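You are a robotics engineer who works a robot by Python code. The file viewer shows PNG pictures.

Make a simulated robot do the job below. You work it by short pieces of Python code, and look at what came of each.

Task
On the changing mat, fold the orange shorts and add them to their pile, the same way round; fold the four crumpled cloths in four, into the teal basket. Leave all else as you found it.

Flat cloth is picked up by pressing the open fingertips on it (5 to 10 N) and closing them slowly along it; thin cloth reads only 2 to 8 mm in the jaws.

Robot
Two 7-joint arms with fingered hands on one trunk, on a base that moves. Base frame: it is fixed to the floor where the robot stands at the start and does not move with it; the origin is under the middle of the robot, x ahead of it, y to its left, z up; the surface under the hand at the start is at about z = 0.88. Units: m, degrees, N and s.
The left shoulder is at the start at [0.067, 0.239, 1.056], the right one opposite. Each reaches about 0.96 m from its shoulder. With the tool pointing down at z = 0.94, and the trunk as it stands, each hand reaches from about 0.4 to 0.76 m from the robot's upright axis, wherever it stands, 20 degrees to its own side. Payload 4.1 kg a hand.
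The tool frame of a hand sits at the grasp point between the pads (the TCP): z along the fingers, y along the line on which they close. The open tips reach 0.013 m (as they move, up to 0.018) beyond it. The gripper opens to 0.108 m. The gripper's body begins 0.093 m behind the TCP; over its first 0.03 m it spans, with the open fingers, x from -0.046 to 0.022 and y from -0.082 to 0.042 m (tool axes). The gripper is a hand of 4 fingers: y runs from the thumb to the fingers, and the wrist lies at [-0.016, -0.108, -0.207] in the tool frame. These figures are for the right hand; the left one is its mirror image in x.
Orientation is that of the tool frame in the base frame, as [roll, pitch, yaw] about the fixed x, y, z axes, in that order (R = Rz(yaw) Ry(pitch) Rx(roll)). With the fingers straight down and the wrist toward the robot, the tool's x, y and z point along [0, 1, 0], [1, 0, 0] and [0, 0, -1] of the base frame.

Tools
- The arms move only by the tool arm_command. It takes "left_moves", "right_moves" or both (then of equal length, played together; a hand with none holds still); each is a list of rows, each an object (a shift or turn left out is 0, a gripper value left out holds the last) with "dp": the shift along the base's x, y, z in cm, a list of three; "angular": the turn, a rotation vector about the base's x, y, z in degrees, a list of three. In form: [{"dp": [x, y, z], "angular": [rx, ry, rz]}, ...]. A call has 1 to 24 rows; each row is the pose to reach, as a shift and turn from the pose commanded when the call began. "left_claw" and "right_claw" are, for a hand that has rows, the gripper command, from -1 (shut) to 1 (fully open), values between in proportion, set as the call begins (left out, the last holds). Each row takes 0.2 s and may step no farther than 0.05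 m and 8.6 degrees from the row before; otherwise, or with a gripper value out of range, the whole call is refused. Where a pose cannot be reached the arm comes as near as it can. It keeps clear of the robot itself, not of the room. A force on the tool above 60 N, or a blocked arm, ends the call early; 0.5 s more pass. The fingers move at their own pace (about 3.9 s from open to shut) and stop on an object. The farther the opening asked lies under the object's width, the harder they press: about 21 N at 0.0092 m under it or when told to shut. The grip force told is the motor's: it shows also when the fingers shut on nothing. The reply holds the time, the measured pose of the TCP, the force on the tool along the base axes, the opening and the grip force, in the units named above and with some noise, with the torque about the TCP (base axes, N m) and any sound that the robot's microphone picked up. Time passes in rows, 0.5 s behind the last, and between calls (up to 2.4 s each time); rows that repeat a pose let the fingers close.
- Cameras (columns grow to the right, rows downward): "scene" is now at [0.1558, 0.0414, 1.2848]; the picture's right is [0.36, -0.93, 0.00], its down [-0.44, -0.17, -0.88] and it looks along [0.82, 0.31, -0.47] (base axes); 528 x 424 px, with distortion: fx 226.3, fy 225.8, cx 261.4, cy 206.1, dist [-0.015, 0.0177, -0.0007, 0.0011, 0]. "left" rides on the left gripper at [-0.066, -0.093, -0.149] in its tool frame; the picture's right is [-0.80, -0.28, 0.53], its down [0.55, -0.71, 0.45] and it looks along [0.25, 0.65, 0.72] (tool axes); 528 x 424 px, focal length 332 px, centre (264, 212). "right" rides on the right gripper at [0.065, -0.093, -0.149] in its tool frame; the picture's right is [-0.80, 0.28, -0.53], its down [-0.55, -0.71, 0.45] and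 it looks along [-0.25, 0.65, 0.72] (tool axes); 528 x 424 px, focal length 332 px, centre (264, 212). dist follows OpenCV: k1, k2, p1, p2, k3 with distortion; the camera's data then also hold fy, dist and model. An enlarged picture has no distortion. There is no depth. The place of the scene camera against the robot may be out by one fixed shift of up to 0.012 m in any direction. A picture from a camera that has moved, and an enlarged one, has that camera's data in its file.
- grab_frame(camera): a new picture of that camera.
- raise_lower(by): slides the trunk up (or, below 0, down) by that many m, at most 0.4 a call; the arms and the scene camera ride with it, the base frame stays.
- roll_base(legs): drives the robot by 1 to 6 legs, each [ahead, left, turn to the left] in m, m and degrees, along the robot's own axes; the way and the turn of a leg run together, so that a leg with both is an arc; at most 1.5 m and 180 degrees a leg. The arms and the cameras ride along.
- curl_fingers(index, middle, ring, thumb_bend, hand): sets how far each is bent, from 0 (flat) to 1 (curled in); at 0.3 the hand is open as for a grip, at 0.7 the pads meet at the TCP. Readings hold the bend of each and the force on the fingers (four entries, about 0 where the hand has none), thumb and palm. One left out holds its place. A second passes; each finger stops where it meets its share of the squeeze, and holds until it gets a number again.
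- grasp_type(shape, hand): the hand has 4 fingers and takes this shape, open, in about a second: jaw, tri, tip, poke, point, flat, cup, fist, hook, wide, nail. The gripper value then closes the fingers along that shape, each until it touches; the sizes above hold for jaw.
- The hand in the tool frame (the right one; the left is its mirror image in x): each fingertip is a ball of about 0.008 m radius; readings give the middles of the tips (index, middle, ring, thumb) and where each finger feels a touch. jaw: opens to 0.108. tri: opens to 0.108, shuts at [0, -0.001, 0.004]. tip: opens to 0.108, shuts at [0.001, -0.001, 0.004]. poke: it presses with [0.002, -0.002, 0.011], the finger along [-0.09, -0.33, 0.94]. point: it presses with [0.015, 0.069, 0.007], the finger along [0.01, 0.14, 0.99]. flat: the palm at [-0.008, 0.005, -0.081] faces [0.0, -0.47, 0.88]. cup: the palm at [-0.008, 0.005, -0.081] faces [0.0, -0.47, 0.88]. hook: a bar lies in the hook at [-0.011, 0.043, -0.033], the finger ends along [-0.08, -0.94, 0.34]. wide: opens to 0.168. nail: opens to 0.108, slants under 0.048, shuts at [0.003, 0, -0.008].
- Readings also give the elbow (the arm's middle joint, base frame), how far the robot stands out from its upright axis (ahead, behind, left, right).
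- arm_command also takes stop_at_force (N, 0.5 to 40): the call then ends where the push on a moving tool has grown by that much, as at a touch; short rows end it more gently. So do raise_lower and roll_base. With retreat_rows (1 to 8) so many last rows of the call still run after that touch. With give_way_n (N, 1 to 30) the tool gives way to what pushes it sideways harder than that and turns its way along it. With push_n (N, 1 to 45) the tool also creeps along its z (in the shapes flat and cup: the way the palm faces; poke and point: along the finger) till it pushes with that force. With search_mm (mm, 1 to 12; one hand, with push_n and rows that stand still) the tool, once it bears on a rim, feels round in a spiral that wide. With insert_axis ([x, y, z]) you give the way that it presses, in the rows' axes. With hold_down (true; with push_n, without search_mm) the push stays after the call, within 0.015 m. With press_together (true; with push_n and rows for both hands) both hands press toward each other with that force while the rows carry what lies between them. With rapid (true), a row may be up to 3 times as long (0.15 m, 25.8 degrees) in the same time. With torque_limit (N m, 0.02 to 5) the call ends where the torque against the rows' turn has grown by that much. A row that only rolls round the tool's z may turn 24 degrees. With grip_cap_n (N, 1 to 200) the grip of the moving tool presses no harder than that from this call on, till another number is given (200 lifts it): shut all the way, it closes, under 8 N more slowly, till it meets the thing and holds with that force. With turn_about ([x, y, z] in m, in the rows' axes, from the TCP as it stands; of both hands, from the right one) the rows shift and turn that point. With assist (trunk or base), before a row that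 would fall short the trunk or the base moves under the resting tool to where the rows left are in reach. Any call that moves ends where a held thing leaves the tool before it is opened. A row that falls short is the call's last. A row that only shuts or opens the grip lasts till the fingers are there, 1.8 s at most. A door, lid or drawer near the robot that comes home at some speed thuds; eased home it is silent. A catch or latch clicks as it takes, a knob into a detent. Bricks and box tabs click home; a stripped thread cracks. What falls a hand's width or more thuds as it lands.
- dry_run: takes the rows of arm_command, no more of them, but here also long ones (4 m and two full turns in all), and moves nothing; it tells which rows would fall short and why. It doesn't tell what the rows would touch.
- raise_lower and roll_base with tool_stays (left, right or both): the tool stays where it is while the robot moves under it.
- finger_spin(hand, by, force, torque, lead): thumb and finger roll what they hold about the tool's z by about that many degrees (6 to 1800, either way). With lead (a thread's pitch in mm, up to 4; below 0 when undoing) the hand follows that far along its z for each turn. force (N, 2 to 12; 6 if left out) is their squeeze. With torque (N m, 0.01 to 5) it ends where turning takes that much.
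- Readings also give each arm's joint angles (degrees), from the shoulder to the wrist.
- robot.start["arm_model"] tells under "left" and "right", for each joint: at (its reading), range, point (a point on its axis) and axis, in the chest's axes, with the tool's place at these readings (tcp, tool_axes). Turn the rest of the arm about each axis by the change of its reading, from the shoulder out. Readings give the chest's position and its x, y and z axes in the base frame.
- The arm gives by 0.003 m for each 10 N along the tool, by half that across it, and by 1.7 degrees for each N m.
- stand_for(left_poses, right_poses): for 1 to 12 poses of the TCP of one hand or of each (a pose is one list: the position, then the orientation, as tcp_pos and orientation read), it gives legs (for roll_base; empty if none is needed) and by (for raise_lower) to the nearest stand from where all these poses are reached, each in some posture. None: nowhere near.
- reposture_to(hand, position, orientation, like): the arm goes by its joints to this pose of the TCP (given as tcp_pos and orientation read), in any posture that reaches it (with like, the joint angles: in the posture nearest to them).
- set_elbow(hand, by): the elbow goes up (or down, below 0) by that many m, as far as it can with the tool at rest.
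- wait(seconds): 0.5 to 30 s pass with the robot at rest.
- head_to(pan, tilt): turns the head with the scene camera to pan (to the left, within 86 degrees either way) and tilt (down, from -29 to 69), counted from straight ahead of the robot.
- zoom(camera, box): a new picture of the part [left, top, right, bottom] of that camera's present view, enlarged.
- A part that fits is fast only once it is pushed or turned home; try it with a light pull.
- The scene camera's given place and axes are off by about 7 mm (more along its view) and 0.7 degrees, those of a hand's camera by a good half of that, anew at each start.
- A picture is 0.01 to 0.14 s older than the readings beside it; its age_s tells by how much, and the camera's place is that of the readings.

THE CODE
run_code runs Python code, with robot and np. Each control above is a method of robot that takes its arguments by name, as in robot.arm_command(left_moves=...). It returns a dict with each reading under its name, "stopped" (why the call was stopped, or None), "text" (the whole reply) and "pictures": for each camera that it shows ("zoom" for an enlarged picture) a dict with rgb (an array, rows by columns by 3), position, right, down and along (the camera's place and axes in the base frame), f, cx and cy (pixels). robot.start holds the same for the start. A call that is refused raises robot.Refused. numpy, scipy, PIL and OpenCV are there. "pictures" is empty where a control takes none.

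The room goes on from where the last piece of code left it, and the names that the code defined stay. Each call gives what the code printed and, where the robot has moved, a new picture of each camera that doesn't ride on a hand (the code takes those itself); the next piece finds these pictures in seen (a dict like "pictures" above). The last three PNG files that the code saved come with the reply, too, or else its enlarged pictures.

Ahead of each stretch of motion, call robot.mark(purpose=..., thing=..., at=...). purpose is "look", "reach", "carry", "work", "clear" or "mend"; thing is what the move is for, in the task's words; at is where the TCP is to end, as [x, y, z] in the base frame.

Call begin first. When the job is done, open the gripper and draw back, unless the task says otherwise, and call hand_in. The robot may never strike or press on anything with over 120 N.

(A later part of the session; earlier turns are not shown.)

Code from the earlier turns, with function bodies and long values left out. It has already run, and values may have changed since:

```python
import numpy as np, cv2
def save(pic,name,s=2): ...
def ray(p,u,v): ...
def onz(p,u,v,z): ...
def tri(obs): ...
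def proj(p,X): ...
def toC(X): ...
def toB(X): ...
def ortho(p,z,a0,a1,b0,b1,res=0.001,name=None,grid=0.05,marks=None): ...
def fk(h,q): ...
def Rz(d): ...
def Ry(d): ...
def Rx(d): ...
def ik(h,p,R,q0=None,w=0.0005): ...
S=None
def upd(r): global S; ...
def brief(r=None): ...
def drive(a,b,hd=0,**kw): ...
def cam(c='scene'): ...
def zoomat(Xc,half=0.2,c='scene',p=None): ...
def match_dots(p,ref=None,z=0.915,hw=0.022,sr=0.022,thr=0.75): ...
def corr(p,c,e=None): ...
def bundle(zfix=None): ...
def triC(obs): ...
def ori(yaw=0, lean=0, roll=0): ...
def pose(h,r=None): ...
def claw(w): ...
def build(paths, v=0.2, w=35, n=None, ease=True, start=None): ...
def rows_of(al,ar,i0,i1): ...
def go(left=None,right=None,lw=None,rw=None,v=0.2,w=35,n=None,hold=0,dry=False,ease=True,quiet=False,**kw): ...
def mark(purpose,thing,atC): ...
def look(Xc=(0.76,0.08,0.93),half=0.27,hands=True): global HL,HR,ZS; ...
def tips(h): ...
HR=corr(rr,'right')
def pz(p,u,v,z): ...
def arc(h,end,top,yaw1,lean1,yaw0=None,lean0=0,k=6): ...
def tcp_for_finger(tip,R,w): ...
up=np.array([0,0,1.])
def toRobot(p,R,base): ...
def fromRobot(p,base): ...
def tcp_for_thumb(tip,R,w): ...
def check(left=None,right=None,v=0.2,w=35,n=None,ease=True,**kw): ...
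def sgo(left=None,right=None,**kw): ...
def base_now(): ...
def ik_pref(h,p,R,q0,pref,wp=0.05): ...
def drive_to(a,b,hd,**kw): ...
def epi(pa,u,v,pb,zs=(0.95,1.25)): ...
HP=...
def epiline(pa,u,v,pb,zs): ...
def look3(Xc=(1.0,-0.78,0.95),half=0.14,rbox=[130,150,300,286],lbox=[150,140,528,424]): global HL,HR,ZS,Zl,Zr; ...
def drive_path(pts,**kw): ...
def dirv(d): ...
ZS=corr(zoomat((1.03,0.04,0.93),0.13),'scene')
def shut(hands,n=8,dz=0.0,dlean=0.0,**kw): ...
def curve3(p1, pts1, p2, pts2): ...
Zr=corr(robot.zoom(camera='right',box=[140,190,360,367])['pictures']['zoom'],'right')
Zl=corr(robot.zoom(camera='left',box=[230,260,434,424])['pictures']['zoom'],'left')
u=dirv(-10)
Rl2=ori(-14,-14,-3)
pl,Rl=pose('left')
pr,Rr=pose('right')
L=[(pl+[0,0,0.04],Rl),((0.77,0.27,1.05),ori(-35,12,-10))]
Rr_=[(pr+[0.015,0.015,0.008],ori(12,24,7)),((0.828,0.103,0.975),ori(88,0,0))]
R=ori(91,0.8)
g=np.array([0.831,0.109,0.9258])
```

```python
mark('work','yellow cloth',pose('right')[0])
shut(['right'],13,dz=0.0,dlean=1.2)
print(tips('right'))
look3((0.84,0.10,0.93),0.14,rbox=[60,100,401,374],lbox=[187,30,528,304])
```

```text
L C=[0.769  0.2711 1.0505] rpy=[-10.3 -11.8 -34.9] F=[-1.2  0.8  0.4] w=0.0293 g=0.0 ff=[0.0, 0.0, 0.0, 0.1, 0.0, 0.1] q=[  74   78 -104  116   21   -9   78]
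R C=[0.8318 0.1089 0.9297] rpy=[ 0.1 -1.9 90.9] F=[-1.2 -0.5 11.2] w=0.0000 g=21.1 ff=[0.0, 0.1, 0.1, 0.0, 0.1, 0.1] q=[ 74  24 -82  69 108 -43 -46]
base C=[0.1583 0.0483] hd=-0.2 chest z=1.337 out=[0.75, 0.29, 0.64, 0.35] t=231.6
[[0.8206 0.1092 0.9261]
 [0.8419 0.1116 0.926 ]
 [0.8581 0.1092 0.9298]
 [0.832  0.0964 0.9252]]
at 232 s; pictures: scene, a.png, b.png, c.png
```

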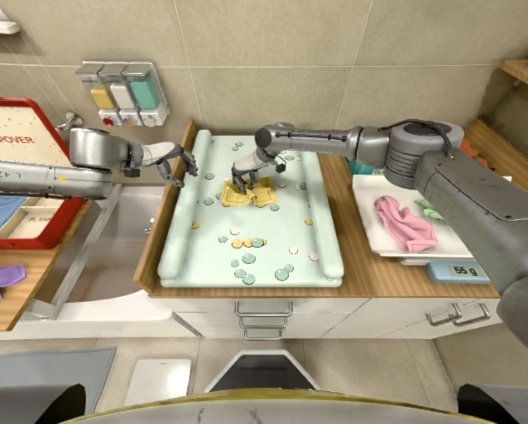

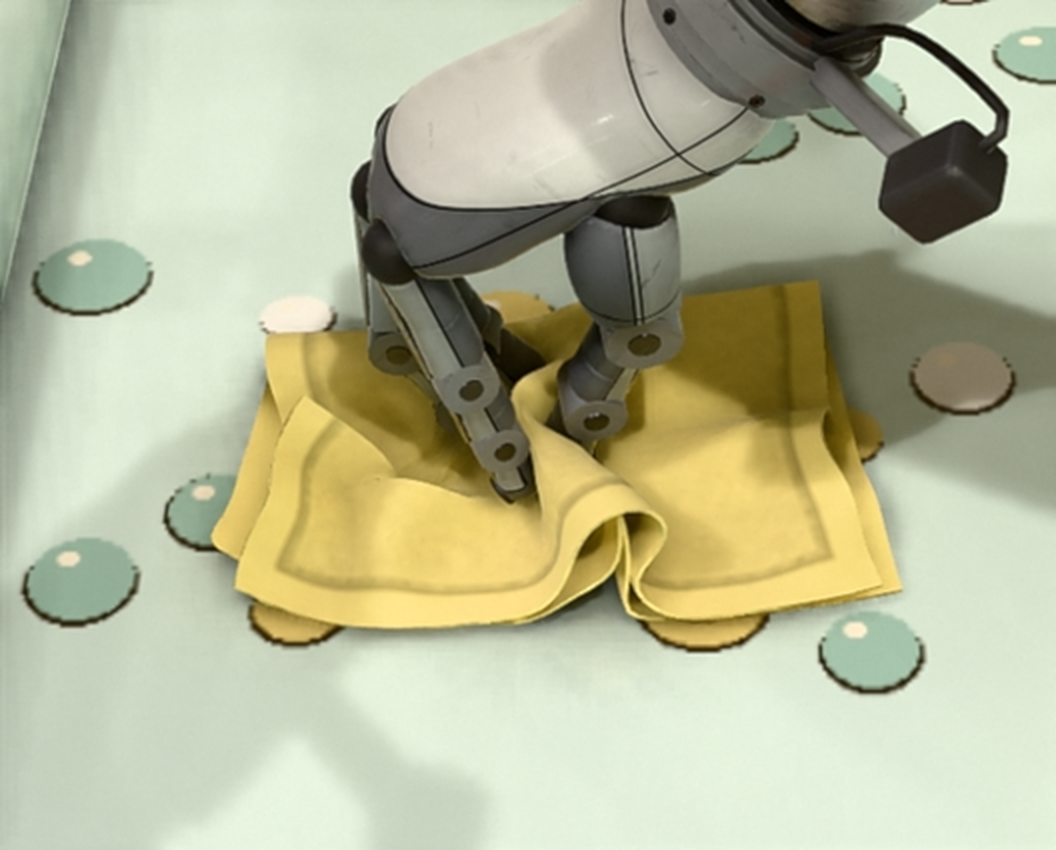

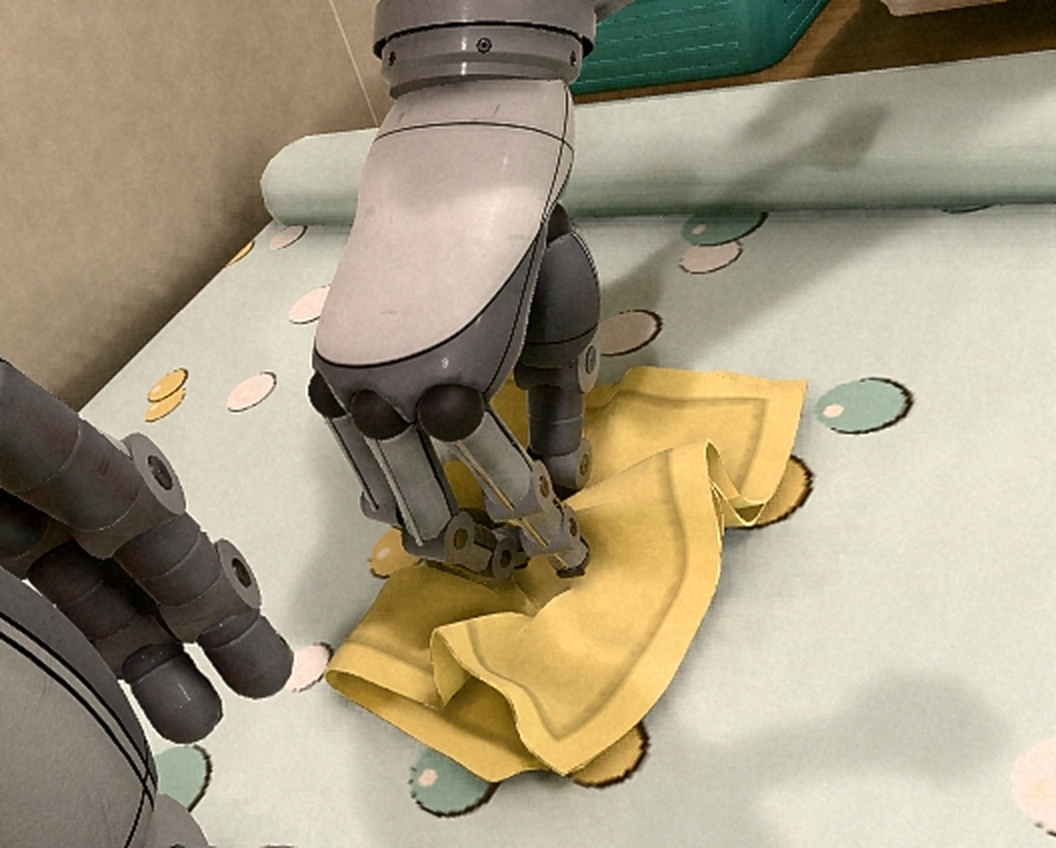

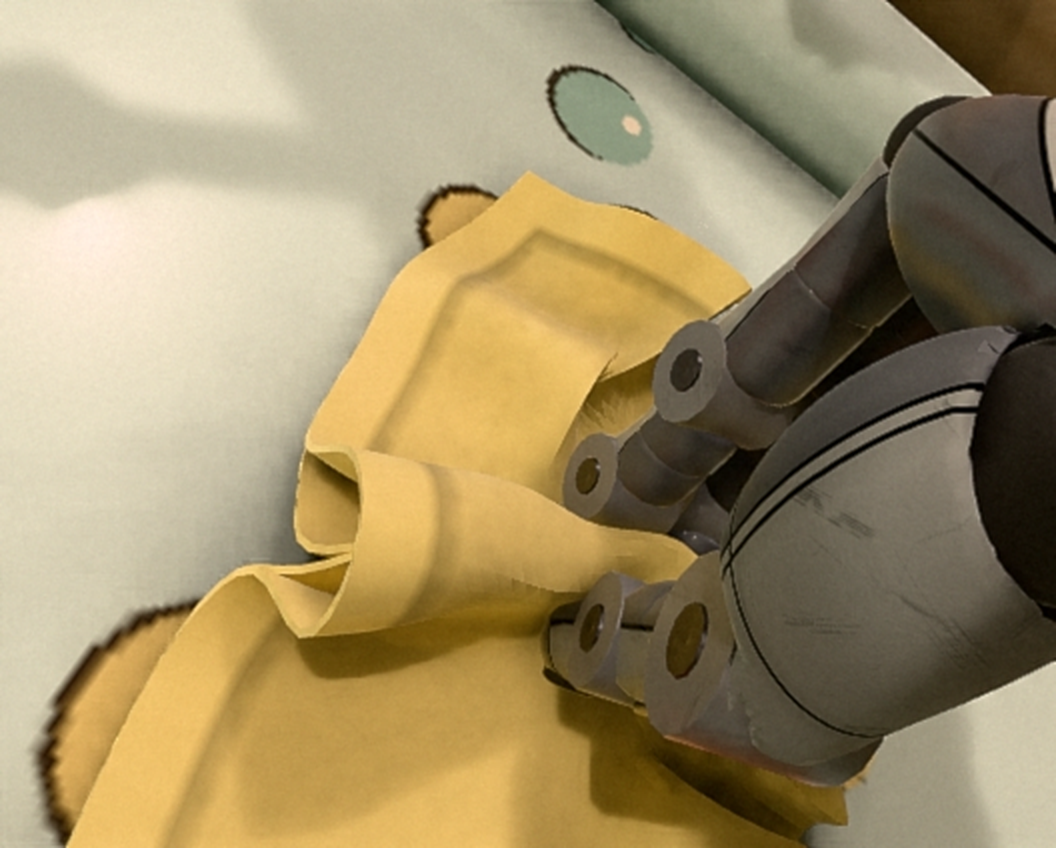

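```python
p,R=pose('right')
e=np.array([p[0],p[1],1.045])
mark('work','yellow cloth',e)
sgo(right=[(e,ori(90,0))],v=0.1)
look3((0.83,0.10,0.99),0.12,rbox=[60,150,401,424],lbox=[187,30,528,304])
```

```text
L C=[0.7694 0.2712 1.0503] rpy=[-10.3 -11.8 -34.9] F=[-1.2 -0.1  0.5] w=0.0293 g=0.2 ff=[0.0, 0.0, 0.1, 0.0, 0.1, 0.0] q=[  74   78 -104  116   21   -9   78]
R C=[0.8305 0.1084 1.0411] rpy=[ 0.1 -0.1 90.1] F=[-1.8  0.   0.9] w=0.0000 g=21.1 ff=[0.0, 0.0, 0.0, 0.1, 0.0, 0.1] q=[ 84  30 -83  80 110 -46 -34]
base C=[0.1583 0.0483] hd=-0.1 chest z=1.336 out=[0.74, 0.29, 0.64, 0.37] t=234.3
at 235 s; pictures: scene, a.png, b.png, c.png
```

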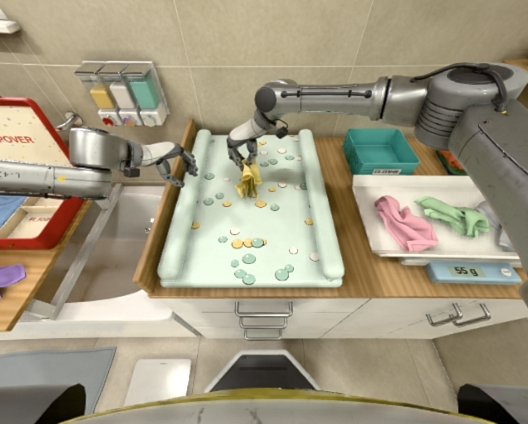

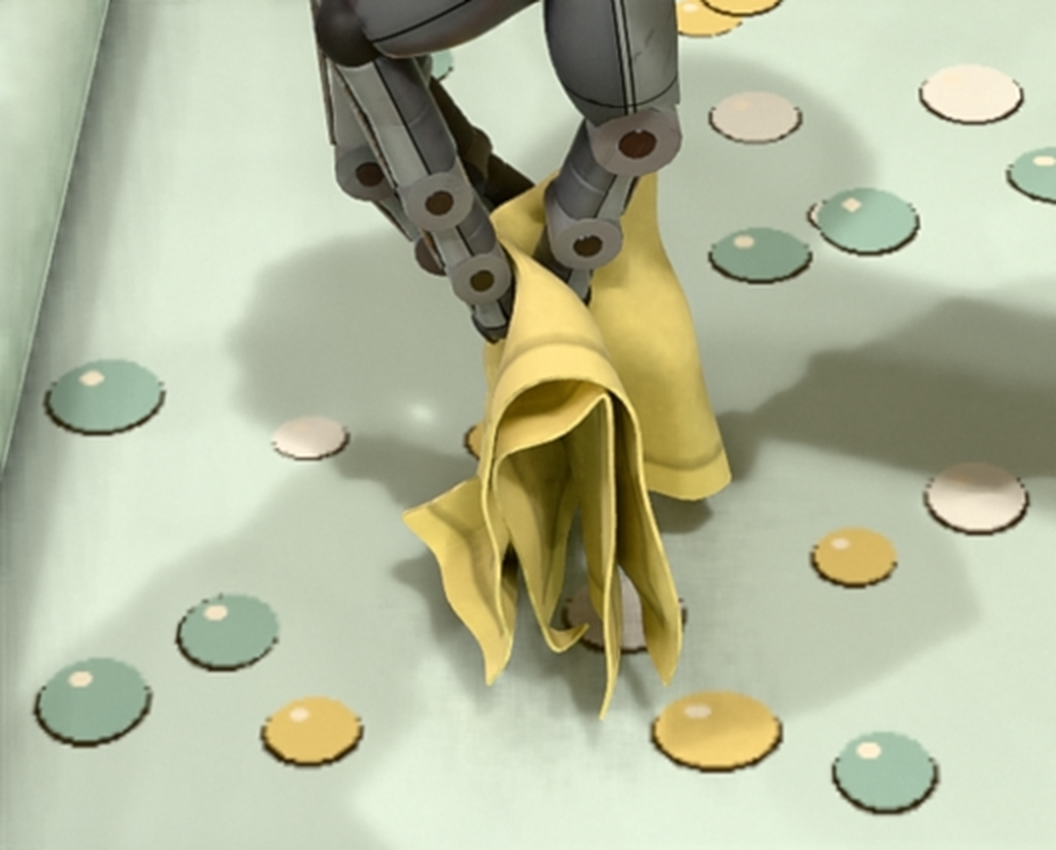

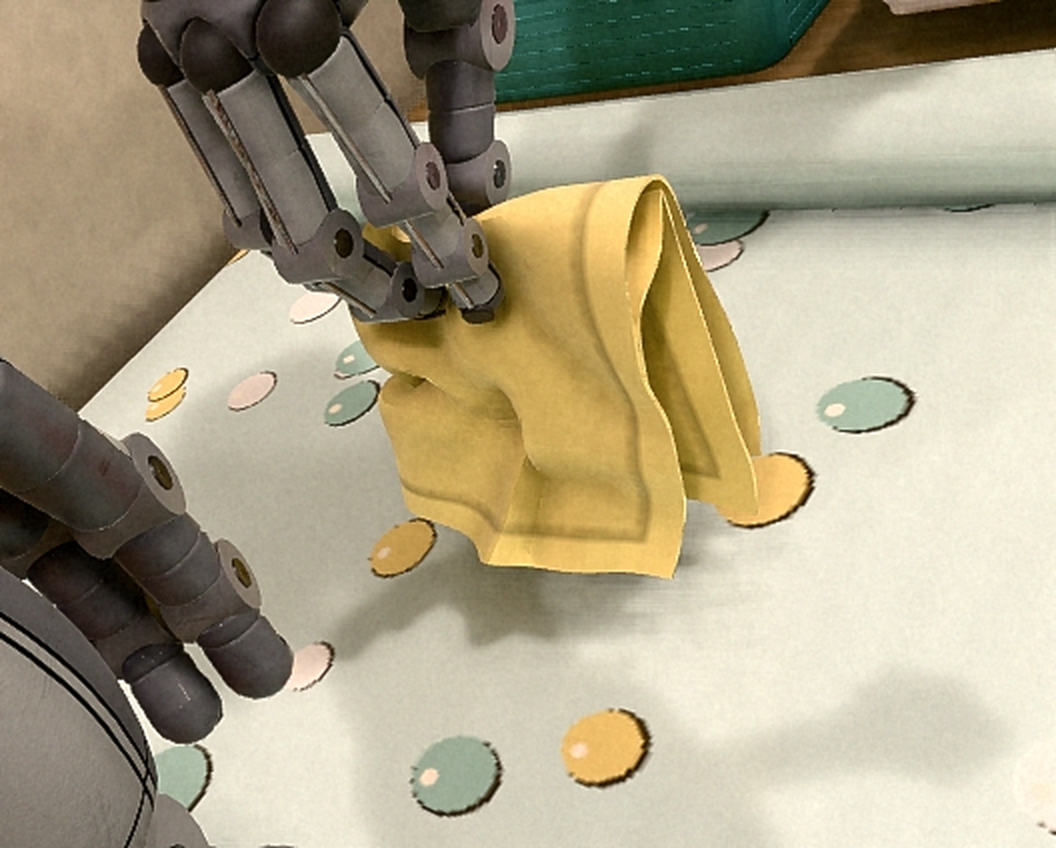

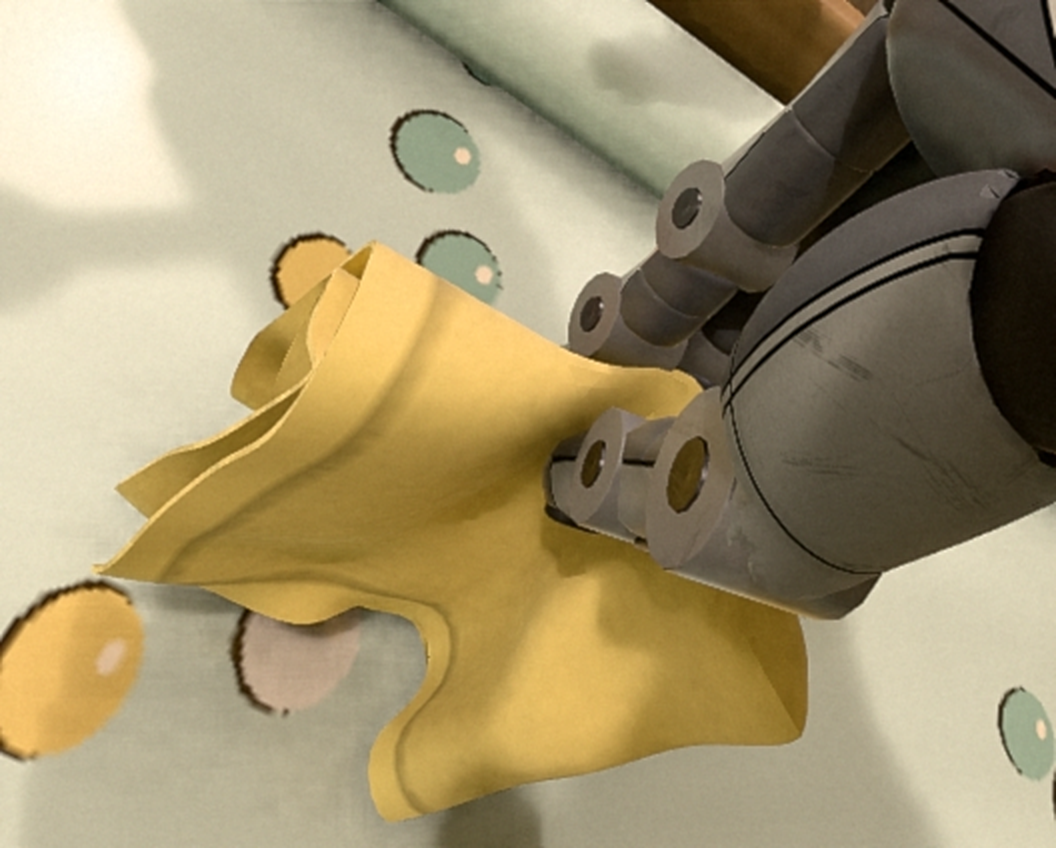

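```python
print('A',triC([(ZS,490,687),(Zl,673,578)]),'B',triC([(ZS,668,686),(Zr,93,568)]),'C',triC([(ZS,602,720),(Zr,116,488)]),'far',triC([(ZS,730,482),(Zr,390,820)]))
print(np.array(HP).round(3).tolist())
p,R=pose('right')
e=np.array([0.865,-0.21,1.125])
mark('carry','yellow cloth',e+[0.01,-0.2,0])
sgo(right=[(p+[0.005,-0.08,0.06],ori(62,3)),(e,ori(0,10))],w=35)
print(toC(S['left_elbow']),toC(S['right_elbow']))
```

```text
A (array([0.7808, 0.1187, 0.9345]), array([0.0006, 0.0006])) B (array([0.7713, 0.0693, 0.9458]), array([0.0007, 0.0007])) C (array([0.7661, 0.0875, 0.9375]), array([0.0006, 0.0006])) far (array([0.8554, 0.0525, 0.9388]), array([0.0008, 0.0008]))
[[-0.025, 0.045, -0.06], [-0.025, 0.042, -0.095], [-0.025, 0.0, -0.14], [-0.025, -0.082, -0.095], [-0.025, -0.082, -0.125], [0.05, 0.045, -0.06], [0.05, 0.042, -0.095], [0.05, 0.0, -0.14], [0.05, -0.082, -0.095], [0.05, -0.082, -0.125], [-0.066, -0.093, -0.149], [0.016, -0.108, -0.207]]
L C=[0.7695 0.2705 1.0503] rpy=[-10.2 -11.8 -34.9] F=[-0.5  0.1 -0.1] w=0.0293 g=0.0 ff=[0.1, 0.0, 0.0, 0.0, 0.0, 0.0] q=[  74   78 -105  116   21   -9   78]
R C=[ 0.8652 -0.2101  1.1246] rpy=[ -0.3 -10.   -0. ] F=[-0.2  1.5  0.7] w=0.0000 g=21.0 ff=[0.1, 0.1, 0.1, 0.0, 0.0, 0.0] q=[ 77  70 -89 115  36 -56  86]
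base C=[0.1583 0.0483] hd=-0.2 chest z=1.334 out=[0.75, 0.29, 0.64, 0.6] t=238.7
[0.4514 0.6034 1.381 ] [ 0.4969 -0.4785  1.379 ]
at 239 s; pictures: scene
```

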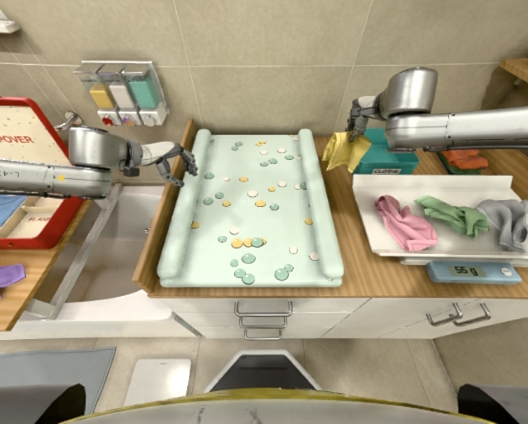

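```python
mark('carry','yellow cloth',[0.873,-0.38,1.125])
drive_path([(0.164,-0.122,0)])
look((1.0,-0.42,0.95),0.17)
```

```text
L C=[0.7743 0.1004 1.0504] rpy=[-10.2 -11.8 -34.7] F=[-0.2  1.1  0. ] w=0.0293 g=0.0 ff=[0.1, 0.1, 0.0, 0.0, 0.1, 0.0] q=[  74   78 -105  116   21   -9   78]
R C=[ 0.8715 -0.3796  1.1247] rpy=[ -0.2 -10.    0.2] F=[-1.2 -0.4  0.6] w=0.0000 g=20.8 ff=[0.1, 0.1, 0.0, 0.1, 0.0, 0.0] q=[ 77  70 -89 115  36 -56  86]
base C=[ 0.1619 -0.1274] hd=0.3 chest z=1.334 out=[0.75, 0.29, 0.64, 0.6] t=241.0
at 242 s; pictures: scene, a.png, b.png, c.png
```

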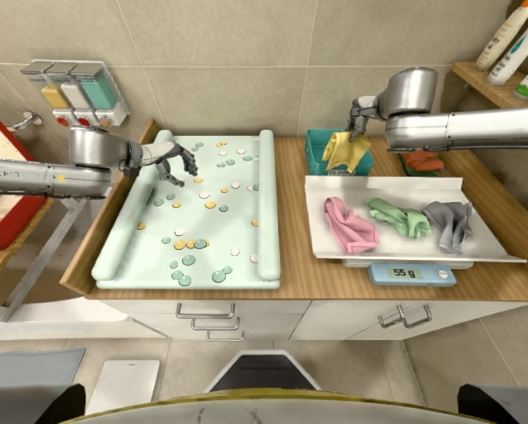

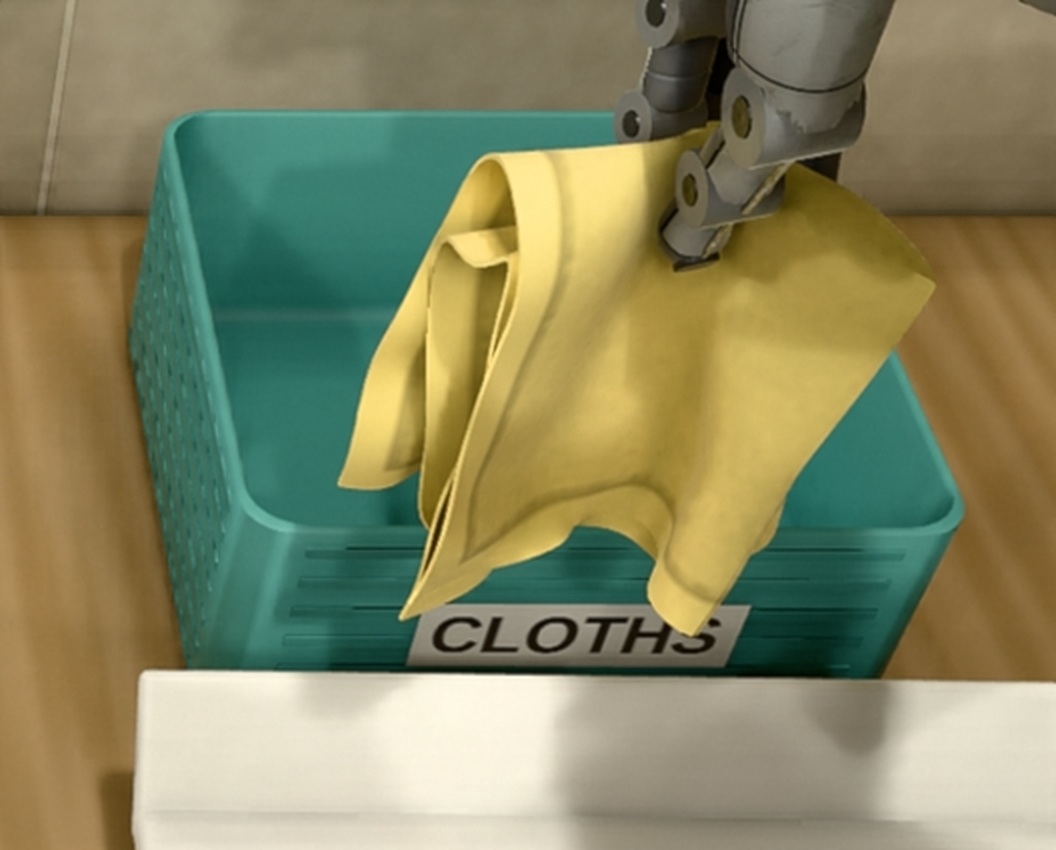

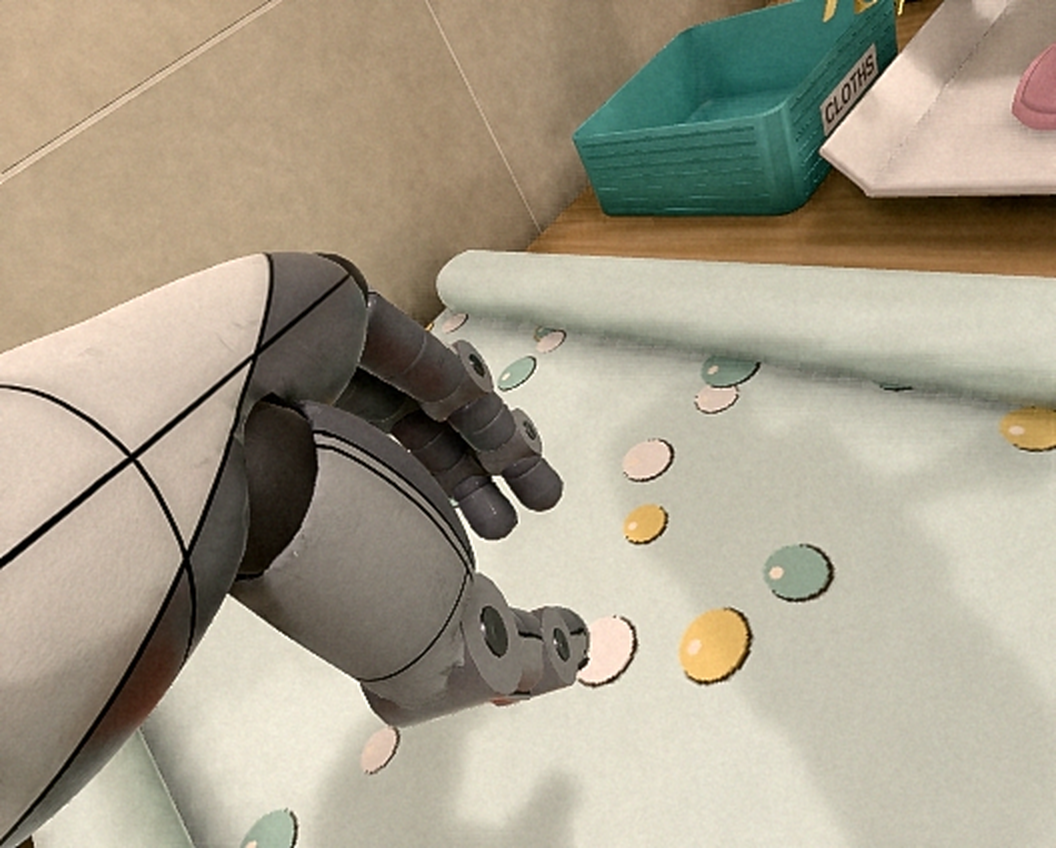

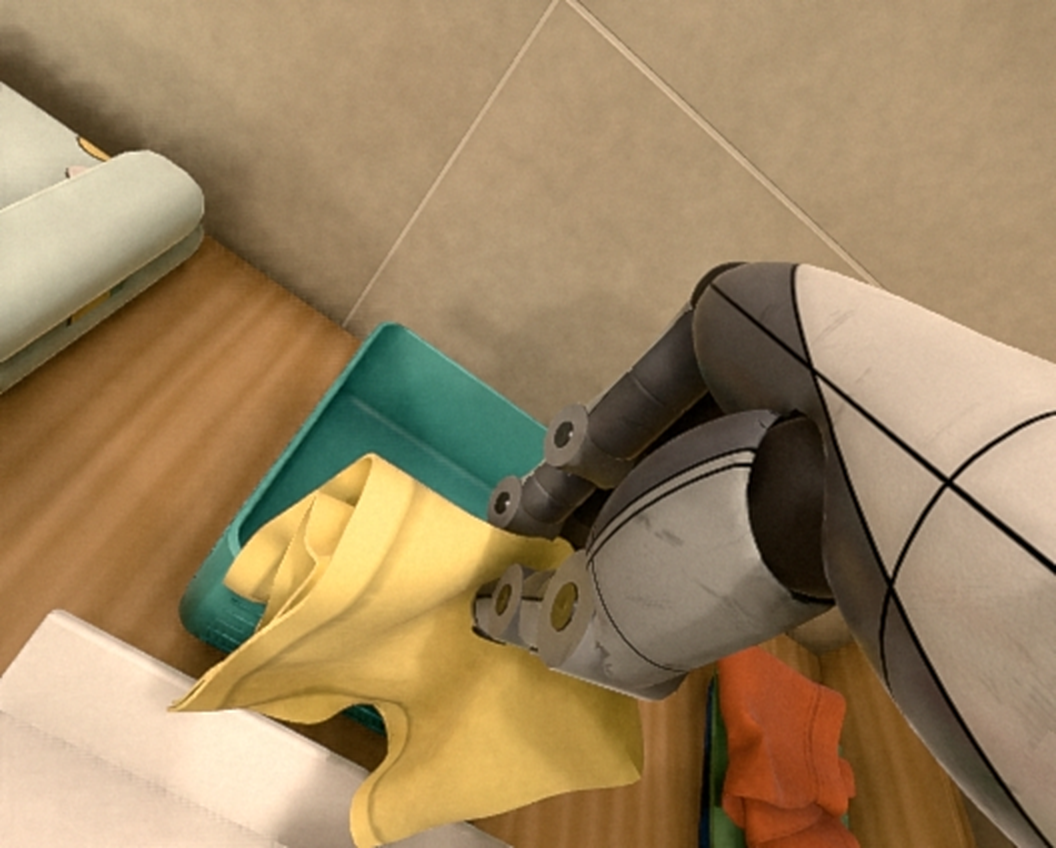

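```python
print(triC([(ZS,178,115),(HR,385,323)]),pz(ZS,400,112,0.972),pz(ZS,205,320,0.972),pz(ZS,330,530,0.972),pz(ZS,850,532,0.972),pz(ZS,925,430,0.972))
print('floor',pz(ZS,300,315,0.884),pz(HR,400,430,0.884),'tray rim',triC([(ZS,143,672),(HR,55,610)]))
print('pk',triC([(ZS,402,620),(HR,168,711)]),triC([(ZS,695,635),(HR,368,847)]),triC([(ZS,934,285),(HR,640,778)]),triC([(ZS,492,156),(HR,372,455)]))
b=-0.412
P=[((0.897,b,1.085),ori(0,8)),((0.915,b,1.04),ori(0,6)),((0.955,b,1.015),ori(0,5)),((0.995,b,0.975),ori(0,5)),((1.03,b,0.935),ori(0,5)),((1.055,b,0.91),ori(0,5))]
print(check(right=P),check(right=P+[((1.075,b,0.915),ori(0,5))]))
```

```text
(array([ 1.1211, -0.3092,  0.9805]), array([0.0018, 0.0018])) [ 1.1392 -0.3895  0.972 ] [ 1.0229 -0.3066  0.972 ] [ 0.9223 -0.3309  0.972 ] [ 0.9219 -0.4859  0.972 ] [ 0.9689 -0.522   0.972 ]
floor [ 1.1424 -0.3726  0.884 ] [ 1.1408 -0.3672  0.884 ] tray rim (array([ 0.8734, -0.2712,  0.9606]), array([0.0002, 0.0002]))
pk (array([ 0.8388, -0.3264,  1.0148]), array([0.0018, 0.0018])) (array([ 0.8276, -0.4027,  1.0193]), array([0.0004, 0.0004])) (array([ 0.8343, -0.4269,  1.1249]), array([0.0001, 0.0001])) (array([ 0.8647, -0.3257,  1.139 ]), array([0.0001, 0.0001]))
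DRY 9 rows: right hand would fall short: row 9 (row 9: the arm is stretched; short by 0.012 m and 0.0 degrees; the last pose is in reach with the trunk moved by -0.05 m; with assist the robot looks for a place from which the rows are in reach)
True False
at 242 s; pictures: scene
```

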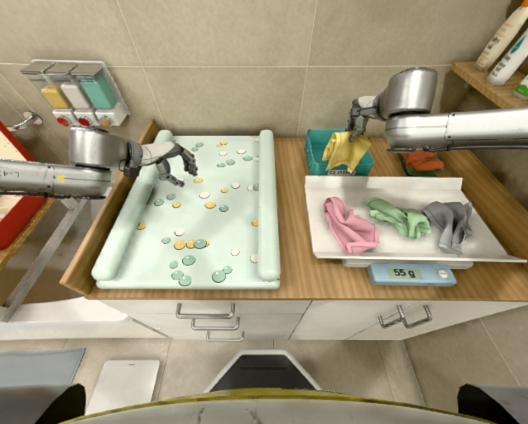

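```python
b=-0.408
P=[((0.902,b+0.004,1.07),ori(0,8)),((0.94,b,1.03),ori(0,7)),((0.985,b,0.985),ori(0,7)),((1.025,b,0.945),ori(0,8)),((1.06,b,0.917),ori(0,10))]
mark('carry','yellow cloth',P[-1][0])
sgo(right=P,v=0.09)
print(toC(S['right_elbow']))
look3((1.02,-0.415,0.93),0.13,rbox=[60,150,401,424],lbox=[264,0,484,177])
```

```text
L C=[0.7741 0.1011 1.0505] rpy=[-10.3 -11.8 -34.7] F=[-0.9  0.5  0.4] w=0.0293 g=0.1 ff=[0.0, 0.0, 0.0, 0.1, 0.0, 0.0] q=[  74   78 -104  116   21   -9   78]
R C=[ 1.0595 -0.4086  0.9175] rpy=[ 0.1 -9.9 -0.2] F=[-1.5  0.1  1.9] w=0.0000 g=20.7 ff=[0.1, 0.0, 0.0, 0.1, 0.1, 0.1] q=[ 67  34 -93  45  48 -22  64]
base C=[ 0.1619 -0.1271] hd=0.3 chest z=1.334 out=[0.94, 0.29, 0.64, 0.43] t=246.6
[ 0.5969 -0.48    1.227 ]
at 247 s; pictures: scene, a.png, b.png, c.png
```

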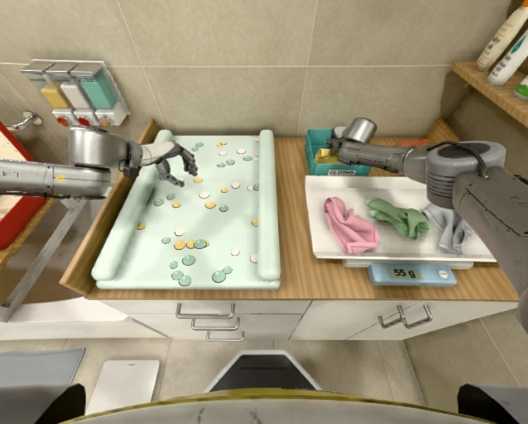

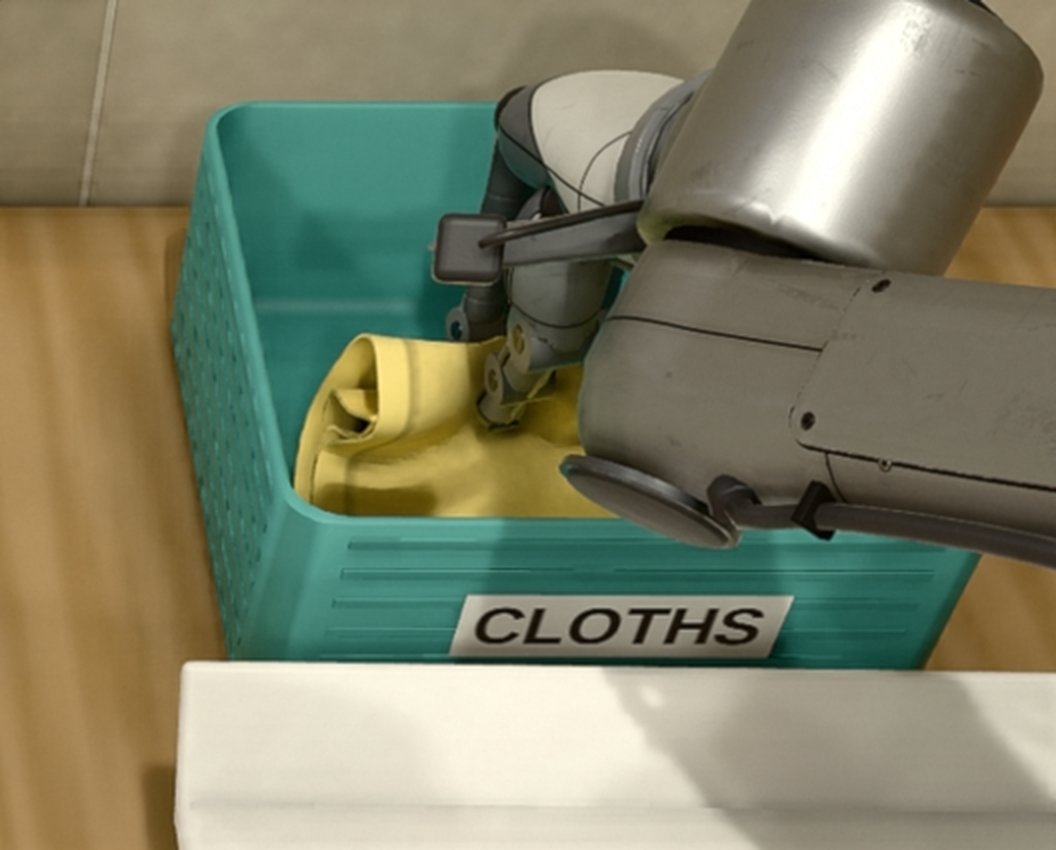

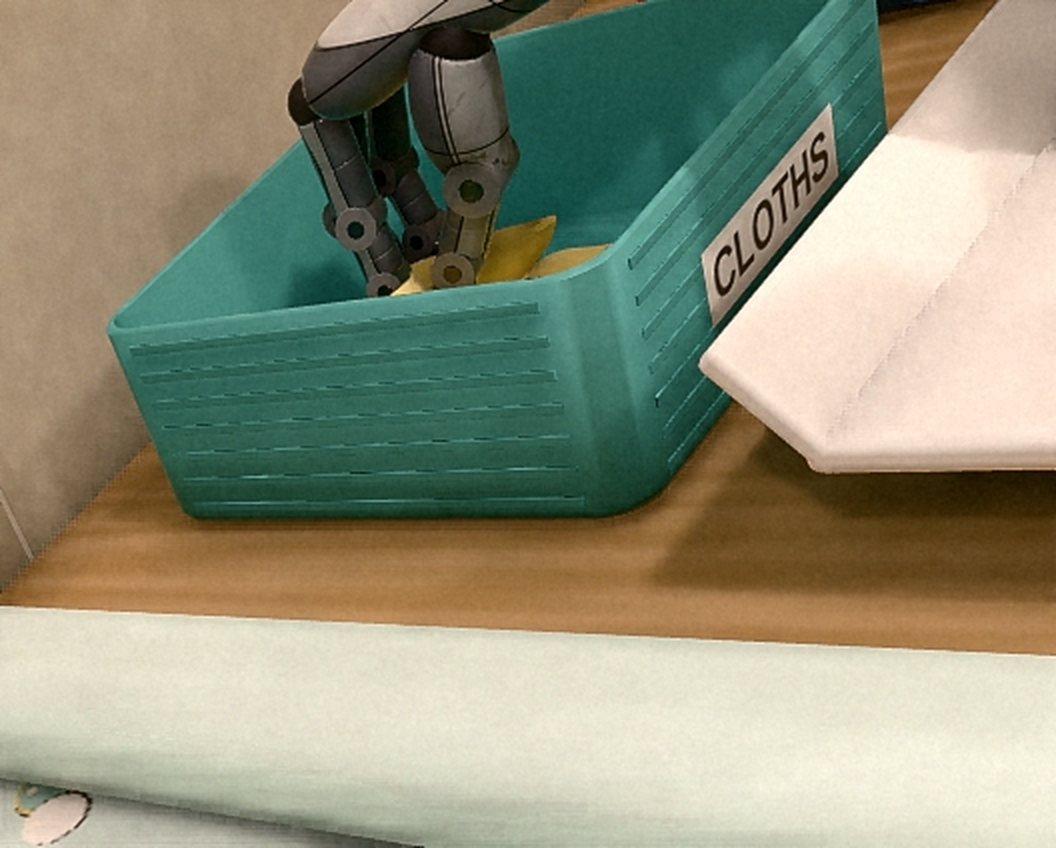

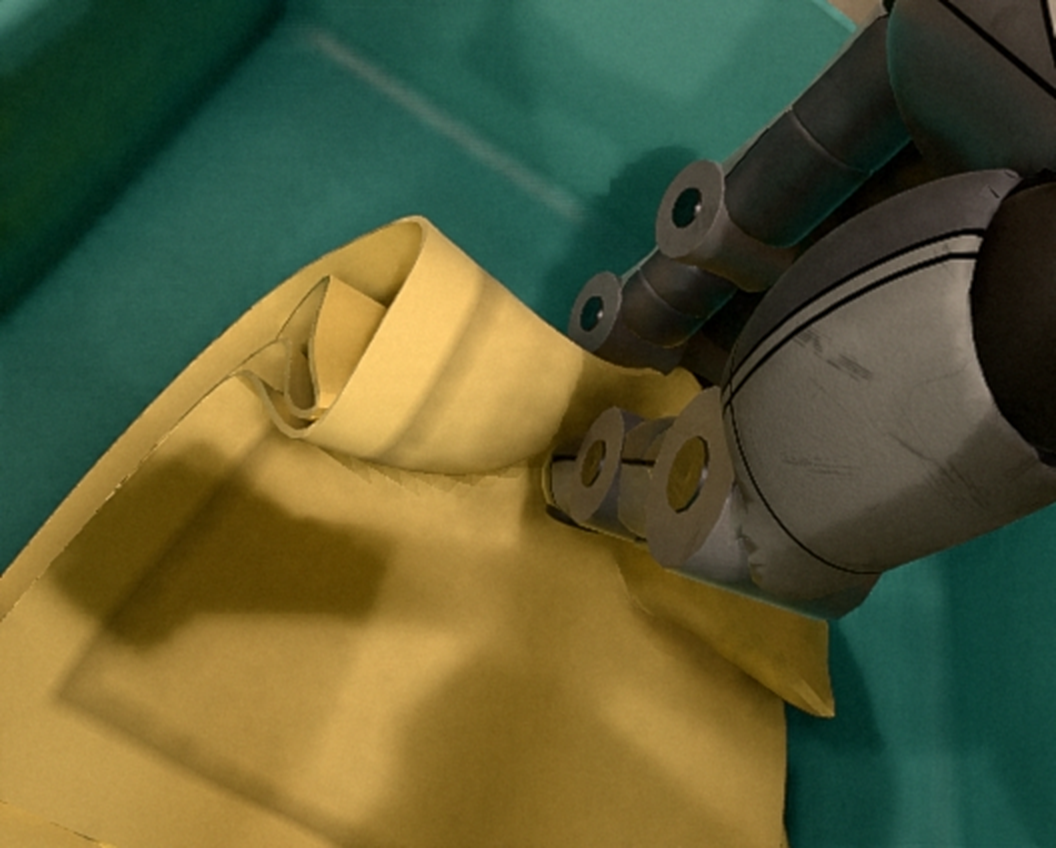

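```python
b=-0.410
P=[((1.066,b,0.911),ori(0,13)),((1.08,b,0.914),ori(0,18)),((1.099,b-0.002,0.916),ori(0,24))]
mark('clear','yellow cloth',P[-1][0])
sgo(right=P,rw=0.018,n=8)
print(tips('right'))
look3((1.02,-0.415,0.93),0.13,rbox=[60,150,401,424],lbox=[264,0,484,177])
```

```text
L C=[0.7742 0.1017 1.0503] rpy=[-10.3 -11.8 -34.7] F=[-0.2  0.5  0. ] w=0.0293 g=0.1 ff=[0.0, 0.1, 0.0, 0.0, 0.0, 0.0] q=[  74   78 -104  116   21   -9   78]
R C=[ 1.0992 -0.4117  0.9157] rpy=[ -0.1 -24.    0.4] F=[-2.2  0.7  0.6] w=0.0170 g=0.0 ff=[0.0, 0.0, 0.1, 0.1, 0.0, 0.0] q=[ 61  16 -63  10  30  -4  48]
base C=[ 0.1619 -0.1271] hd=0.3 chest z=1.336 out=[0.98, 0.29, 0.64, 0.36] t=249.1
[[ 1.1161 -0.4023  0.9193]
 [ 1.117  -0.4211  0.919 ]
 [ 1.1148 -0.4384  0.9225]
 [ 1.0838 -0.4128  0.9056]]
at 249 s; pictures: scene, a.png, b.png, c.png
```

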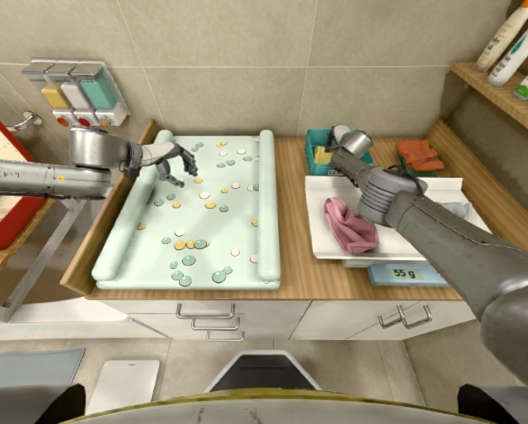

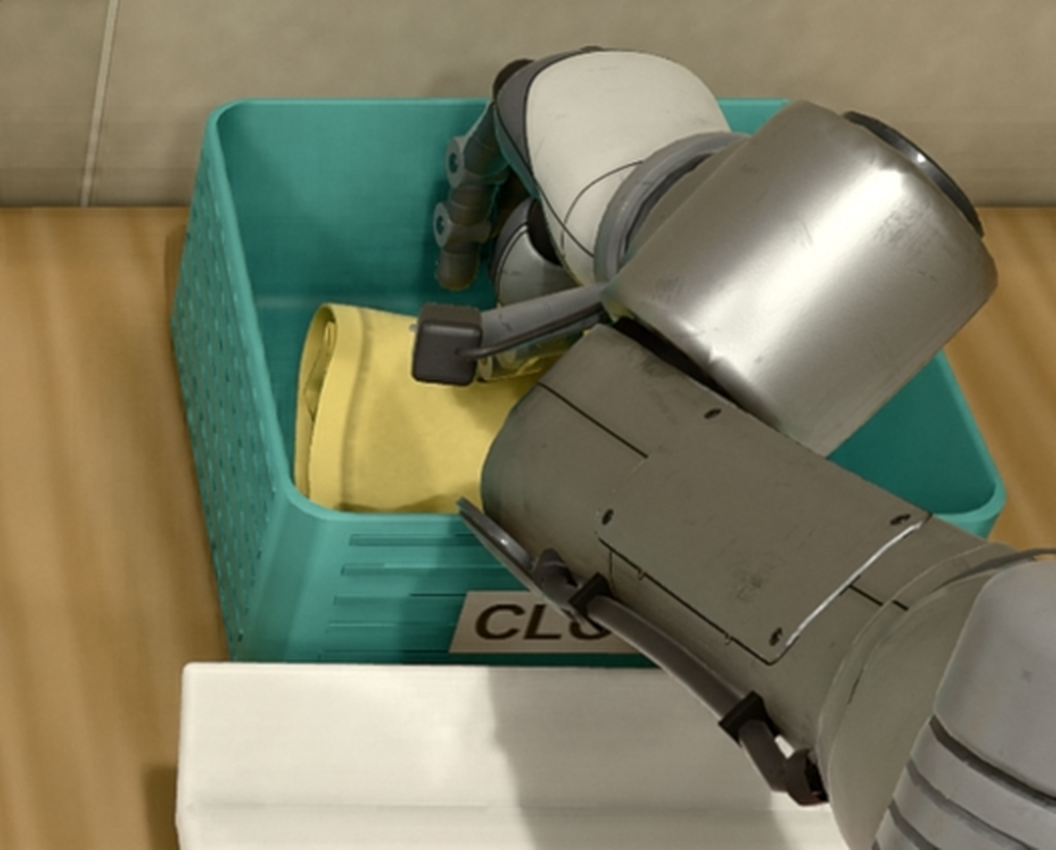

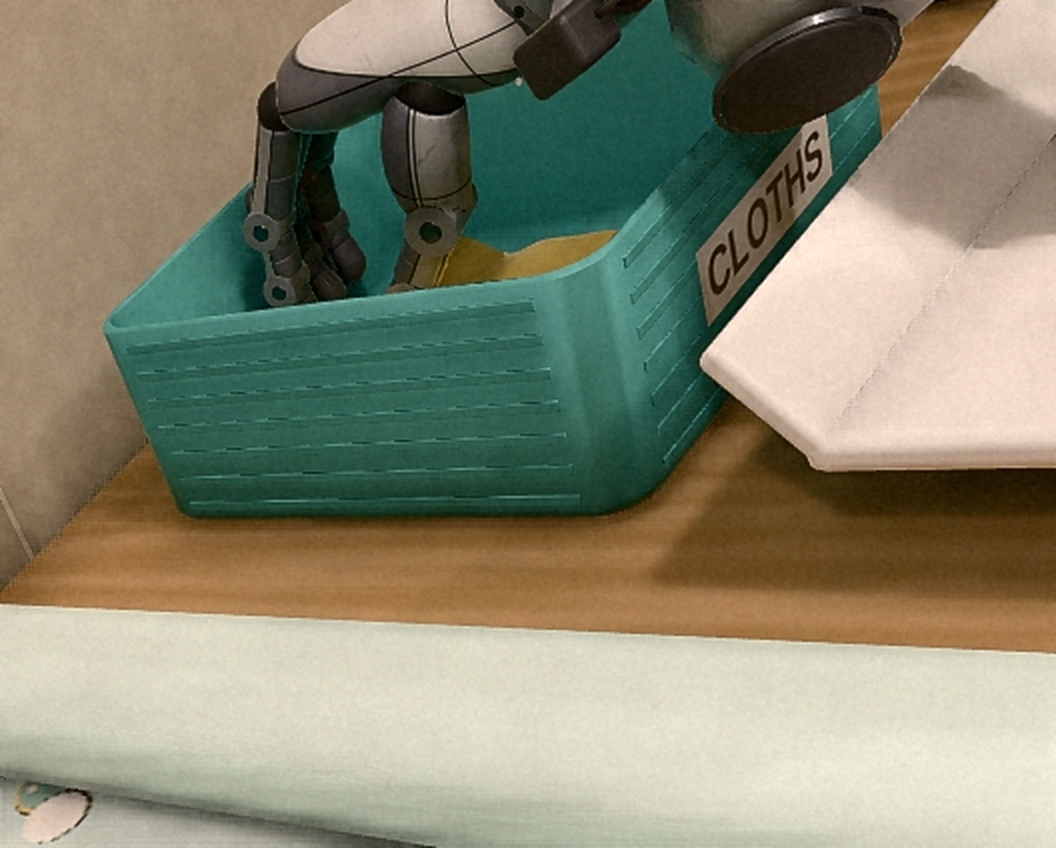

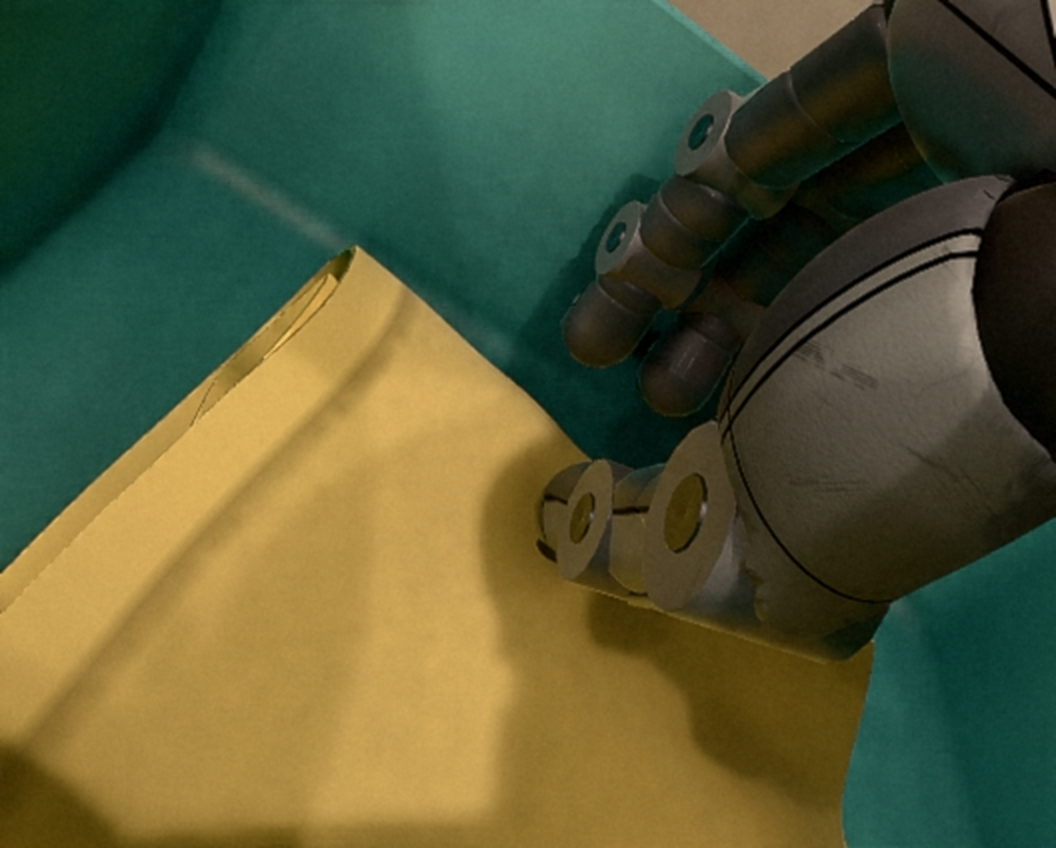

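```python
P=[((1.08,-0.412,0.96),ori(0,20)),((1.02,-0.43,1.04),ori(5,8)),((0.97,-0.45,1.08),ori(15,-5))]
mark('clear','yellow cloth',P[-1][0])
sgo(right=P,v=0.18)
print(toC(S['right_elbow']))
ZB=corr(zoomat((1.02,-0.415,0.93),0.13),'scene');save(ZB,'a.png')
HR=corr(cam('right'),'right');save(HR,'b.png')
TS=corr(zoomat((0.71,-0.53,0.95),0.26),'scene');save(TS,'c.png')
```

```text
L C=[0.7744 0.101  1.0503] rpy=[-10.2 -11.8 -34.7] F=[-0.9  1.3 -0.7] w=0.0293 g=0.1 ff=[0.0, 0.1, 0.0, 0.1, 0.0, 0.0] q=[  74   78 -105  116   21   -9   78]
R C=[ 0.9699 -0.4503  1.0798] rpy=[ 0.   5.1 14.6] F=[-1.5 -0.6  1.6] w=0.0170 g=0.1 ff=[0.0, 0.0, 0.0, 0.1, 0.1, 0.0] q=[ 62  51 -52  75  66 -64  20]
base C=[ 0.1619 -0.1271] hd=0.3 chest z=1.333 out=[0.87, 0.29, 0.64, 0.54] t=252.0
[ 0.5528 -0.5852  1.269 ]
at 252 s; pictures: scene, a.png, b.png, c.png
```

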